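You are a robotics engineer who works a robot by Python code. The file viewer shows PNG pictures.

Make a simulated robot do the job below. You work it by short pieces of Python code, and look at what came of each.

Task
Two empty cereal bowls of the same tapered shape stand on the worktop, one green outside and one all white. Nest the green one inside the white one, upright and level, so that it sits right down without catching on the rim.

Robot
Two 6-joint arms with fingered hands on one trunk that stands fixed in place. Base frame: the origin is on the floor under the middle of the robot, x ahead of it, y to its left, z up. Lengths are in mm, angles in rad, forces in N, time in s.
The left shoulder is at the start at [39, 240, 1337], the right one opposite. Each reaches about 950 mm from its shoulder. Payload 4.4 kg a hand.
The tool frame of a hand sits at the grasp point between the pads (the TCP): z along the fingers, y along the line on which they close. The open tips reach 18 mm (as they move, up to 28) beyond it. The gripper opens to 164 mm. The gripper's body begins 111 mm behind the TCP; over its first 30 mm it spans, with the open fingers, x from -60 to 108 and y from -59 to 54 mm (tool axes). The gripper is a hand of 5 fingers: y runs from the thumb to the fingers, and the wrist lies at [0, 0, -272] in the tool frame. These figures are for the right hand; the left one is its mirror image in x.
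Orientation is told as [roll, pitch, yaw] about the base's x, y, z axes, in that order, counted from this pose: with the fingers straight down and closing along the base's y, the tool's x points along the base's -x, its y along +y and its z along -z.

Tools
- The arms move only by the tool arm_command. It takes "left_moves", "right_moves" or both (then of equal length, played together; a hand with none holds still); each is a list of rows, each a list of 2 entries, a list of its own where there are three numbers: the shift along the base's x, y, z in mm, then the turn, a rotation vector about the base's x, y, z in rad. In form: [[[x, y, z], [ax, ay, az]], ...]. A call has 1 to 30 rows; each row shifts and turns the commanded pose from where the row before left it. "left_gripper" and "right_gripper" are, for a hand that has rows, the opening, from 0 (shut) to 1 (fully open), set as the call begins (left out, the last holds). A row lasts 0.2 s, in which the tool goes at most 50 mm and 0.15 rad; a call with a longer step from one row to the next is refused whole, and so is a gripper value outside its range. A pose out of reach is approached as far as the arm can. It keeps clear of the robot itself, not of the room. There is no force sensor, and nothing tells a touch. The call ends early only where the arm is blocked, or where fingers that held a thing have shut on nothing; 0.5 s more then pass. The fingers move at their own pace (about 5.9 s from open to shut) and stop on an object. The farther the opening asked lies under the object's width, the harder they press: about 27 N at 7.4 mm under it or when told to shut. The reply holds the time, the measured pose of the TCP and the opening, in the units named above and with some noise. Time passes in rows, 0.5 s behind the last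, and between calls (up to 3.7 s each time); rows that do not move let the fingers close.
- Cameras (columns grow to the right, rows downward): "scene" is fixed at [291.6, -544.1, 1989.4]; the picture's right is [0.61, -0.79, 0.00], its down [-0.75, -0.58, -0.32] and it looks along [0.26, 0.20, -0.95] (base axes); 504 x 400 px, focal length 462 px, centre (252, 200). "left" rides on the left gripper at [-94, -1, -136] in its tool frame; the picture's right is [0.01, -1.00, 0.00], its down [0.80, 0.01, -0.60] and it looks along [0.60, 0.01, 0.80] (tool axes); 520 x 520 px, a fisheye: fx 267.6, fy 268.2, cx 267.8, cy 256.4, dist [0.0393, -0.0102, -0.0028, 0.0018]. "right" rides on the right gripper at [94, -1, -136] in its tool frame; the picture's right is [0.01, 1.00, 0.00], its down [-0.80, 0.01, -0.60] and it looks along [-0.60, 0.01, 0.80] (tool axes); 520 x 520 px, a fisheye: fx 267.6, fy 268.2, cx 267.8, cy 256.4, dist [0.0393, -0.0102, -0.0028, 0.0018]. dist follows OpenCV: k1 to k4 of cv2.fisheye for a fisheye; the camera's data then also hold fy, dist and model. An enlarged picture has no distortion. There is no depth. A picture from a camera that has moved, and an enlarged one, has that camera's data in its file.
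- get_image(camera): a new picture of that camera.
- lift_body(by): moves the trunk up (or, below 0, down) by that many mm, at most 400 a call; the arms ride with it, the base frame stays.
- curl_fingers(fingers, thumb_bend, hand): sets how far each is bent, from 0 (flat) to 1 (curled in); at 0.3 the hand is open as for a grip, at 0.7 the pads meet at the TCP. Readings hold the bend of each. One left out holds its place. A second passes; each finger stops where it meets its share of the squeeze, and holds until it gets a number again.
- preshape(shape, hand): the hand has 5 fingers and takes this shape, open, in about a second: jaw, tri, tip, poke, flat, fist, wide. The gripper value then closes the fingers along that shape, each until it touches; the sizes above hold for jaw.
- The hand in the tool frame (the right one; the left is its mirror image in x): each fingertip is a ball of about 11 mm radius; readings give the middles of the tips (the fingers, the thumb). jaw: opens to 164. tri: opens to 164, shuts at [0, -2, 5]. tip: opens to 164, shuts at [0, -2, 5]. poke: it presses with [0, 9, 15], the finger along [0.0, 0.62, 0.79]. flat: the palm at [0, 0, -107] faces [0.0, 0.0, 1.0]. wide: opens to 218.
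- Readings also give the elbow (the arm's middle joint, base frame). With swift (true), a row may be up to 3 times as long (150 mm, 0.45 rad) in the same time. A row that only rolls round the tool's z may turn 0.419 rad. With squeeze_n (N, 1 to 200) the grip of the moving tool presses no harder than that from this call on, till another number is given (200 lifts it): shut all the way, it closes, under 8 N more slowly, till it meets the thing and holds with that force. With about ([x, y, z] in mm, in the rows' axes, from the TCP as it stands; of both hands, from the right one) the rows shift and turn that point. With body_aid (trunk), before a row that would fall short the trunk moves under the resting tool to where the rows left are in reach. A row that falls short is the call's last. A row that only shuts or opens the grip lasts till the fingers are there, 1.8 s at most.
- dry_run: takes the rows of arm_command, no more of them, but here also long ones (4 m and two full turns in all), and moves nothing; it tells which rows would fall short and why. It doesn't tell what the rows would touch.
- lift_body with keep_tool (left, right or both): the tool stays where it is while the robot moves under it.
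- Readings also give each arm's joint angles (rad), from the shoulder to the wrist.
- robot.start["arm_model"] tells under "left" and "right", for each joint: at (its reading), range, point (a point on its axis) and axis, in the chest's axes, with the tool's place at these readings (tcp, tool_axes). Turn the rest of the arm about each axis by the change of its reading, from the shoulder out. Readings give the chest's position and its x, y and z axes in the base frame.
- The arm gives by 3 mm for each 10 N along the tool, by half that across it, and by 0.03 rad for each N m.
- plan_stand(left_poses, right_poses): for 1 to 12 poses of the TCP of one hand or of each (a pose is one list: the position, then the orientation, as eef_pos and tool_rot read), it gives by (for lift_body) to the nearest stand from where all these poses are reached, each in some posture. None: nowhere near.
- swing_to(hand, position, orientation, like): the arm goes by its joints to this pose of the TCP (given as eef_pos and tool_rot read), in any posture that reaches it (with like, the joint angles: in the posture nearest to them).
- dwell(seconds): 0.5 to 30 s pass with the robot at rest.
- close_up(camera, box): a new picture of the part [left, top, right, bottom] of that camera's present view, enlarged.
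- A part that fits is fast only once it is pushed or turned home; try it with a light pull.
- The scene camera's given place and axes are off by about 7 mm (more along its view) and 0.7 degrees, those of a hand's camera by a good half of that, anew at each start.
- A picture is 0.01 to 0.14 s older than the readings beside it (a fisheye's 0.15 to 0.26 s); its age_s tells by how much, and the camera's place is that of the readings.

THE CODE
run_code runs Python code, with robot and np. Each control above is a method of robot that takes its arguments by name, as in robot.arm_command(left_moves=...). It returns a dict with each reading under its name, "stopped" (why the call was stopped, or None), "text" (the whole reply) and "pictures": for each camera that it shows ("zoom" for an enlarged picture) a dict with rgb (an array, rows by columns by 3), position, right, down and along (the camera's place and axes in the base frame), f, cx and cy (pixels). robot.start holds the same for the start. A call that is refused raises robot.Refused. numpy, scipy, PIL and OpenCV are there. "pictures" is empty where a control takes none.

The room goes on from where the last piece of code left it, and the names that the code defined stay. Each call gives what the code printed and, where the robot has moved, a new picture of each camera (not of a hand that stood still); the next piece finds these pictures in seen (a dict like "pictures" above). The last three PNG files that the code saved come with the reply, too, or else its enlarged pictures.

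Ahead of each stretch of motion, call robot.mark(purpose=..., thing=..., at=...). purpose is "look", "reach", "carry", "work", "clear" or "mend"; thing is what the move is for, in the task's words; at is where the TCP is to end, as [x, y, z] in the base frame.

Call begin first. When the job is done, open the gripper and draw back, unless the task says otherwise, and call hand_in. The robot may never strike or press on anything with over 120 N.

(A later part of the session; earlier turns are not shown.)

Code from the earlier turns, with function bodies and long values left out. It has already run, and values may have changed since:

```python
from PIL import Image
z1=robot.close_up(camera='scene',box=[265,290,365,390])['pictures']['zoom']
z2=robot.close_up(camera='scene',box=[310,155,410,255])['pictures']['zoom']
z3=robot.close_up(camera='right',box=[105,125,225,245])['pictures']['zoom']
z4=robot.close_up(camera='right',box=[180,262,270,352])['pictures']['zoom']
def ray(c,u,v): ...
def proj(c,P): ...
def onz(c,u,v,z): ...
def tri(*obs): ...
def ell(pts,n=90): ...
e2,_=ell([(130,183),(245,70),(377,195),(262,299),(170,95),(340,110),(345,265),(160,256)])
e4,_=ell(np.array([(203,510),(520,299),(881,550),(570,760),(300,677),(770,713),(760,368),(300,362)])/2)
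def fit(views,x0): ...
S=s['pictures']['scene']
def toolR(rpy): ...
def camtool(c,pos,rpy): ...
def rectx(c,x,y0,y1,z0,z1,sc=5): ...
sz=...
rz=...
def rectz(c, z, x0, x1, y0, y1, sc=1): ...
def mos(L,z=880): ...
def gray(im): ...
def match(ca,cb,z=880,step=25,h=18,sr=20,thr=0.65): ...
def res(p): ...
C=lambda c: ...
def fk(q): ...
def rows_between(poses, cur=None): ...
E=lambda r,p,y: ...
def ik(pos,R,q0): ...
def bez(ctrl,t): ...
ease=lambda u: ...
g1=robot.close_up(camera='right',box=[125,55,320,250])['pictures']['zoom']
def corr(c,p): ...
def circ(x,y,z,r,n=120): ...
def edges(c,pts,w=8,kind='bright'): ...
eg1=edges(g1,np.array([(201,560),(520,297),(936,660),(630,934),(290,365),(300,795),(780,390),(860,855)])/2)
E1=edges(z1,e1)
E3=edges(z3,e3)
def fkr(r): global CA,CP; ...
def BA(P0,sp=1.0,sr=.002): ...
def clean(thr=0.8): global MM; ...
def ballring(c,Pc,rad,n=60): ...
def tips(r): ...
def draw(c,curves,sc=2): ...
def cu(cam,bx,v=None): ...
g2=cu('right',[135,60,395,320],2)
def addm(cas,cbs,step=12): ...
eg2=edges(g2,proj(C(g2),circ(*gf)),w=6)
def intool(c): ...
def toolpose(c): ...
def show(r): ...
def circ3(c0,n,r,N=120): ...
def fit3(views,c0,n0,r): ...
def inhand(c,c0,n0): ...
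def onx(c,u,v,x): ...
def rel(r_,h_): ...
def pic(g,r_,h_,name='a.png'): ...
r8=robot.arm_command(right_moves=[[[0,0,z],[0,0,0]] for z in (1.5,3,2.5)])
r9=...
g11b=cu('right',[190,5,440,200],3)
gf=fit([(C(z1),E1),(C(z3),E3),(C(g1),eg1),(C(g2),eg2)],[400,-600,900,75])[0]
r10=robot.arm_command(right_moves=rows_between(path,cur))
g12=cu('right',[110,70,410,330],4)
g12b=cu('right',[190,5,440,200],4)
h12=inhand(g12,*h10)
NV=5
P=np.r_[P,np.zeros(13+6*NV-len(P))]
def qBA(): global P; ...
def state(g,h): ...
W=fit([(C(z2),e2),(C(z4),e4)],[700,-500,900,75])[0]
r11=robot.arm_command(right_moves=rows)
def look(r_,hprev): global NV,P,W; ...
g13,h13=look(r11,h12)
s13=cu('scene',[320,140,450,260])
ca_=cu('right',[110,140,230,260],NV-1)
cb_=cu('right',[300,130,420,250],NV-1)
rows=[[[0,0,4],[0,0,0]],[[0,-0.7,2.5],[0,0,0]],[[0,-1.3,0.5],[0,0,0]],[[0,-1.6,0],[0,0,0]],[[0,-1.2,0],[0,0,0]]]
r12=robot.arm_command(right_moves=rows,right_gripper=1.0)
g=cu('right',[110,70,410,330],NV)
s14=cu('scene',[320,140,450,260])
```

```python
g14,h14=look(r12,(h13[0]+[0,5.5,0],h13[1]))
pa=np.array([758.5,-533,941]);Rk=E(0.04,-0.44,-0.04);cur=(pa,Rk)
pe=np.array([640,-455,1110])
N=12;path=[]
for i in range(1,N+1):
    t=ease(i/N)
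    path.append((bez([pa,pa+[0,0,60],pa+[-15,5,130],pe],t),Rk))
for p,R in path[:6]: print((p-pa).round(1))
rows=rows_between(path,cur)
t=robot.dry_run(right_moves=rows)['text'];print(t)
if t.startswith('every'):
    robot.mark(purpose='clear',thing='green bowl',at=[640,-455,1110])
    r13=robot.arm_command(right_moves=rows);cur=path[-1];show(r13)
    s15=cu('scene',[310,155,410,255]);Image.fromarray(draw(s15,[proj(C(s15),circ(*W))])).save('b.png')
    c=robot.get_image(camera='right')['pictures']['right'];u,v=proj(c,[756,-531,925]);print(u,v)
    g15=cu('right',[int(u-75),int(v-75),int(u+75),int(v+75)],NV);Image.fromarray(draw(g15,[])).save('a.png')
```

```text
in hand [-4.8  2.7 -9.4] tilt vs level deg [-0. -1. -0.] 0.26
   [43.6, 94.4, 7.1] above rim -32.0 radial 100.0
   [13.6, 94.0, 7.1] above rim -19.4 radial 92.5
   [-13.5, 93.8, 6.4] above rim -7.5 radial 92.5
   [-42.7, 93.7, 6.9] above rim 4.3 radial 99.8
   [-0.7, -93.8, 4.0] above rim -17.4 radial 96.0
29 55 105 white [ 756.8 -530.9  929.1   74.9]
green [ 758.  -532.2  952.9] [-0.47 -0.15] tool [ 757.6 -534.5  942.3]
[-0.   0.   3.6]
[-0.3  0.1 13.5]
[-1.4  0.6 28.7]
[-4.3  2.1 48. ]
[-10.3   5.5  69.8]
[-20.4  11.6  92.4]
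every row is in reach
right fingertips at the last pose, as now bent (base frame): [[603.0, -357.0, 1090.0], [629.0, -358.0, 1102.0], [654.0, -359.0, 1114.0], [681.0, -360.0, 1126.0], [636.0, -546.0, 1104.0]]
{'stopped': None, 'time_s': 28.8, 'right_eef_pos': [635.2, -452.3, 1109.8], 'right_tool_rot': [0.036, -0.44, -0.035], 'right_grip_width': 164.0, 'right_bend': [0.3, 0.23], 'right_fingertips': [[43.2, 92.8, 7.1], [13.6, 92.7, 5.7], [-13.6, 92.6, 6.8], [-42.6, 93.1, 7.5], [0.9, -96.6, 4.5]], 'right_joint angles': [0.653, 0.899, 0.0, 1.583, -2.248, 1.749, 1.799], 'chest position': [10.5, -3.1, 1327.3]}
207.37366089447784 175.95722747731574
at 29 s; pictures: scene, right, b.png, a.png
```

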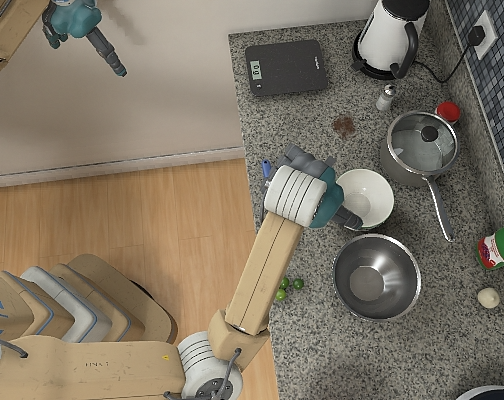

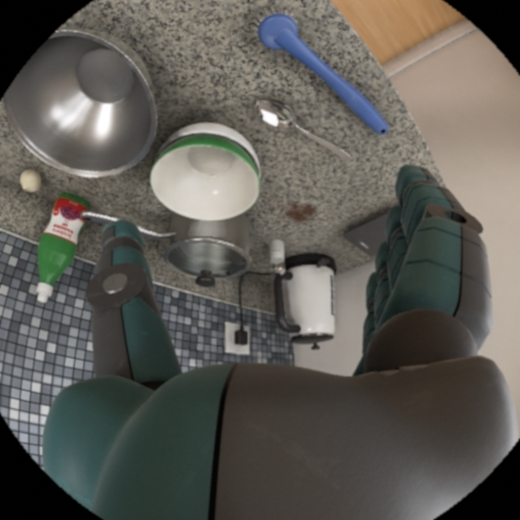

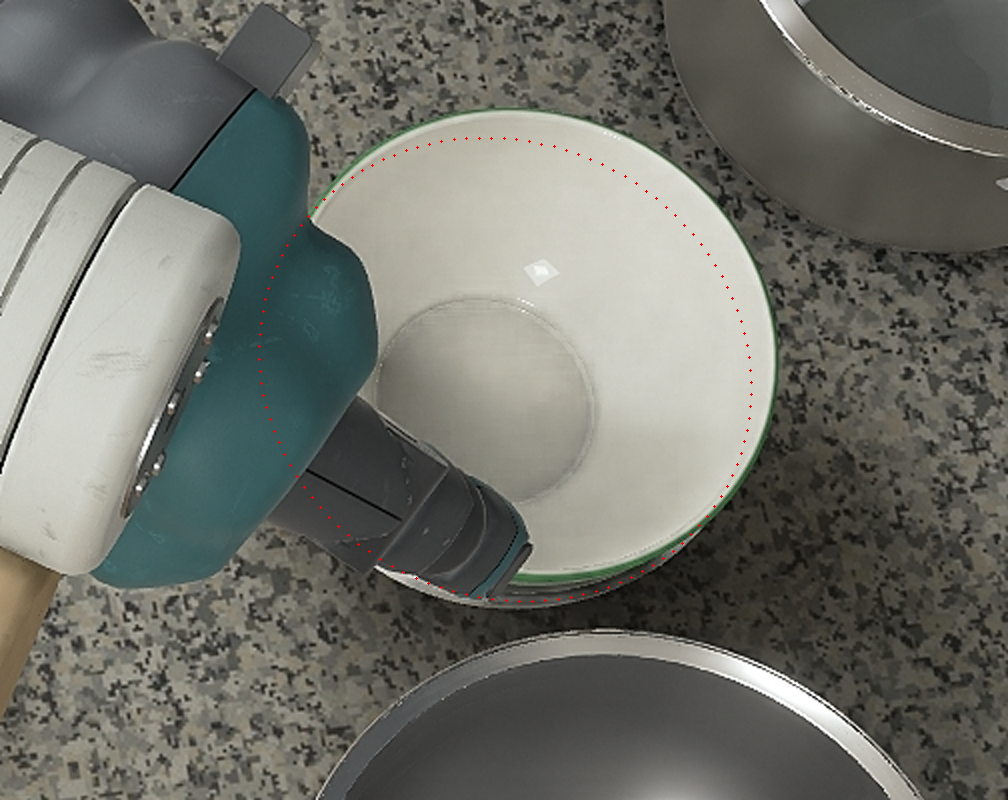

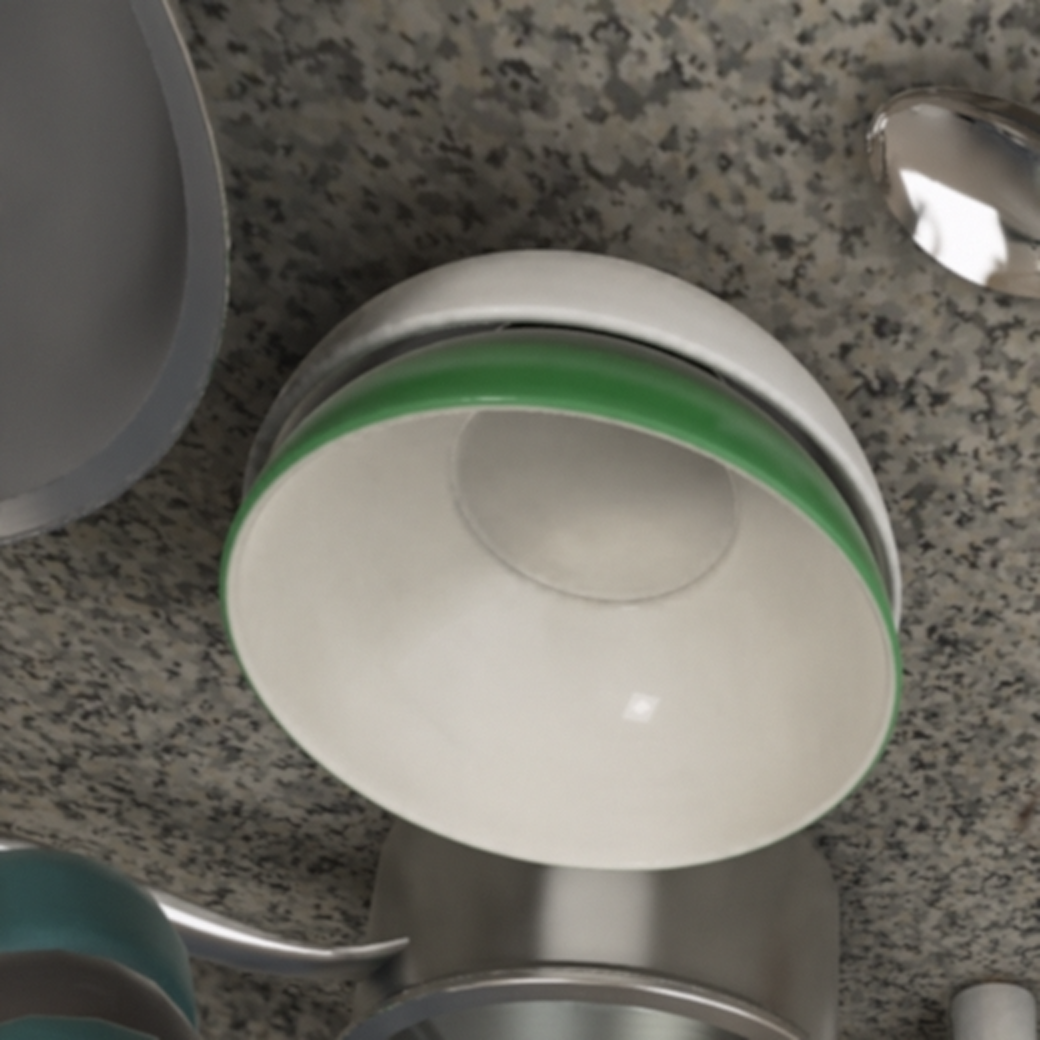

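```python
v=NV;g15b=cu('right',[150,10,420,240],v);NV+=1;P=np.r_[P,np.zeros(6)]
addm([sz[1],g11b,rz[1]],[g15,g15b]);qBA()
gf=fit([(C(z1),E1),(C(z3),E3),(C(g1),eg1),(C(g2),eg2)],[400,-600,900,75])[0]
W=fit([(C(z2),e2),(C(z4),e4)],[700,-500,900,75])[0];print('\nwhite',W,'green standing',gf,'table',P[12])
c0,n0=np.array([757.7,-532,953.]),np.array([0,0,1.])
for w in (7,3):
    ea=edges(g15,proj(C(g15),circ3(c0,n0,gf[3])),w=w);eb=edges(s15,proj(C(s15),circ3(c0,n0,gf[3])),w=w)
    eb=eb[((eb[:,0]>165)&(eb[:,1]<110))|(eb[:,0]>270)]
    c0,n0,er=fit3([(C(g15),ea),(C(s15),eb)],c0,n0,gf[3])
print('green now',c0,'tilt deg',np.degrees(n0[:2]),er)
gz=cu('right',[180,115,235,170],v)
K=[proj(C(gz),circ(W[0],W[1],gf[2]-1,r_,400)) for r_ in (69,71,73,75)]
Image.fromarray(draw(gz,K)).save('a.png')
now=robot.get_image(camera='scene')['pictures']['scene']
Image.fromarray(np.hstack([S['rgb'][:,225:],now['rgb'][:,225:],np.clip(128+2*(now['rgb'].astype(int)-S['rgb']),0,255).astype(np.uint8)[:,225:]])).resize((1674,800),Image.BICUBIC).save('b.png')
sz2=cu('scene',[352,205,392,237]);Image.fromarray(draw(sz2,[])).save('c.png')
```

```text
38 441 7 168 66 617 
white [ 756.83213131 -531.15072535  928.06328424   74.89897623] green standing [ 423.49150933 -623.55614579  928.11215027   73.67080056] table 859.3106440324028
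green now [ 757.73832752 -532.14808375  952.77094538] tilt deg [-0.087778   -0.28013368] 0.25504846223398053
at 29 s; pictures: a.png, b.png, c.png
```

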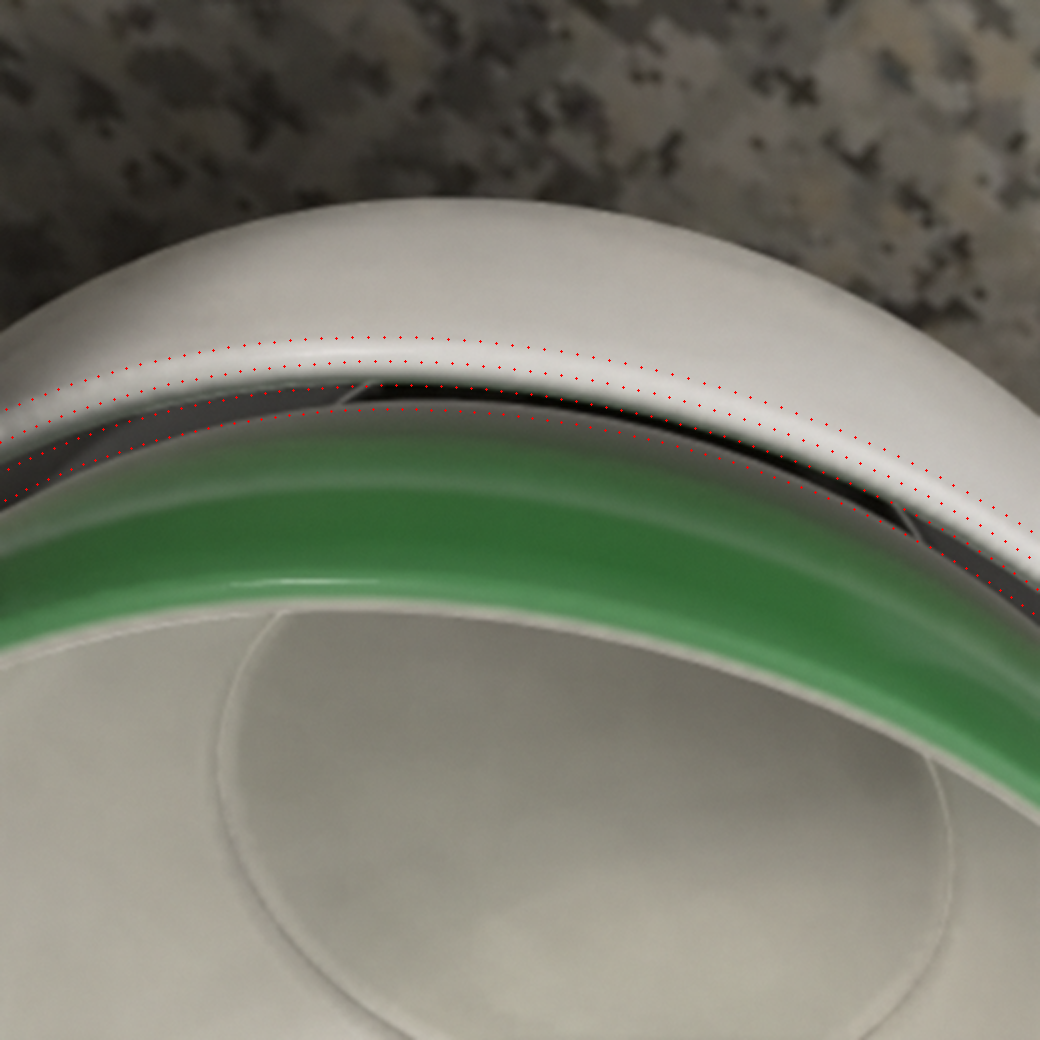

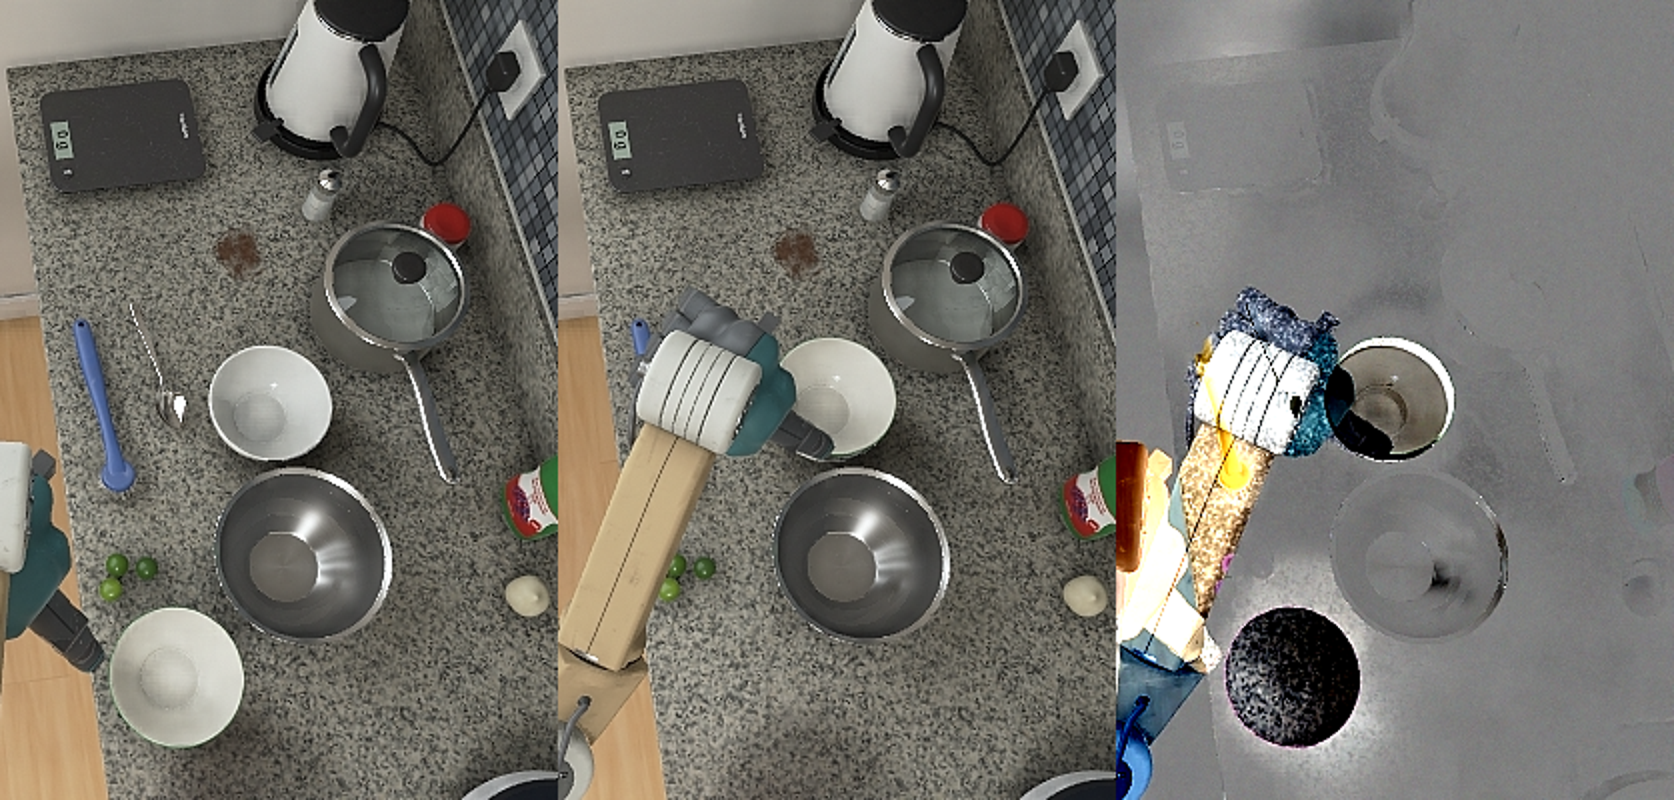

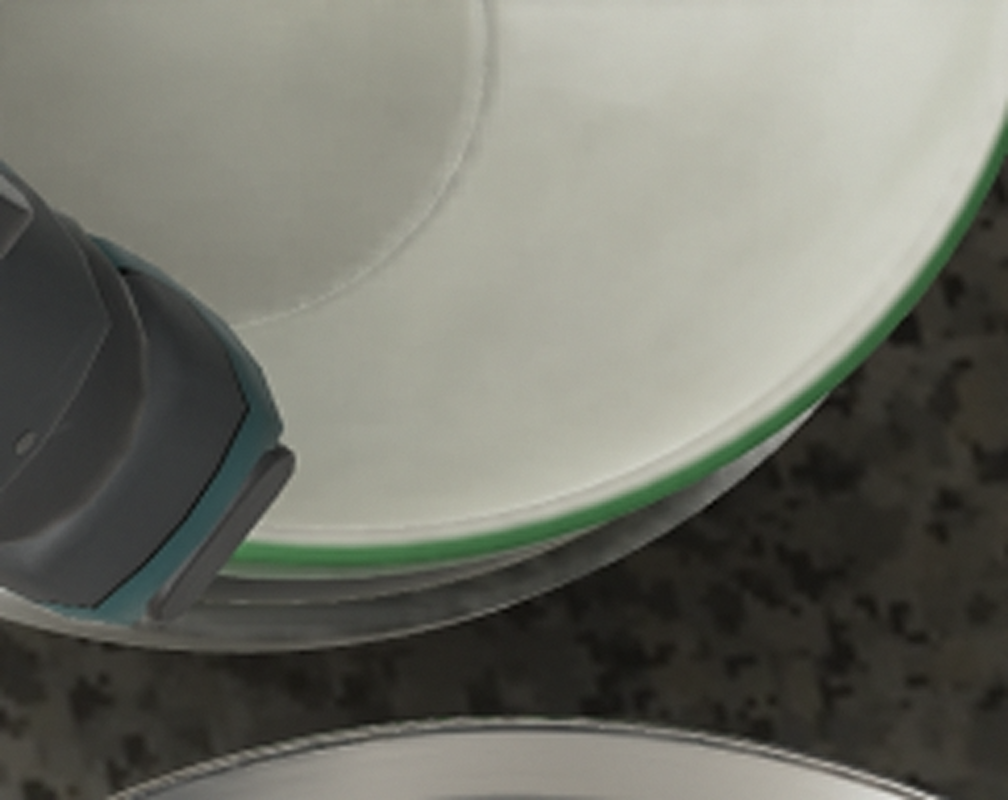

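Request:
hand_in()

```text
Handed in.
```

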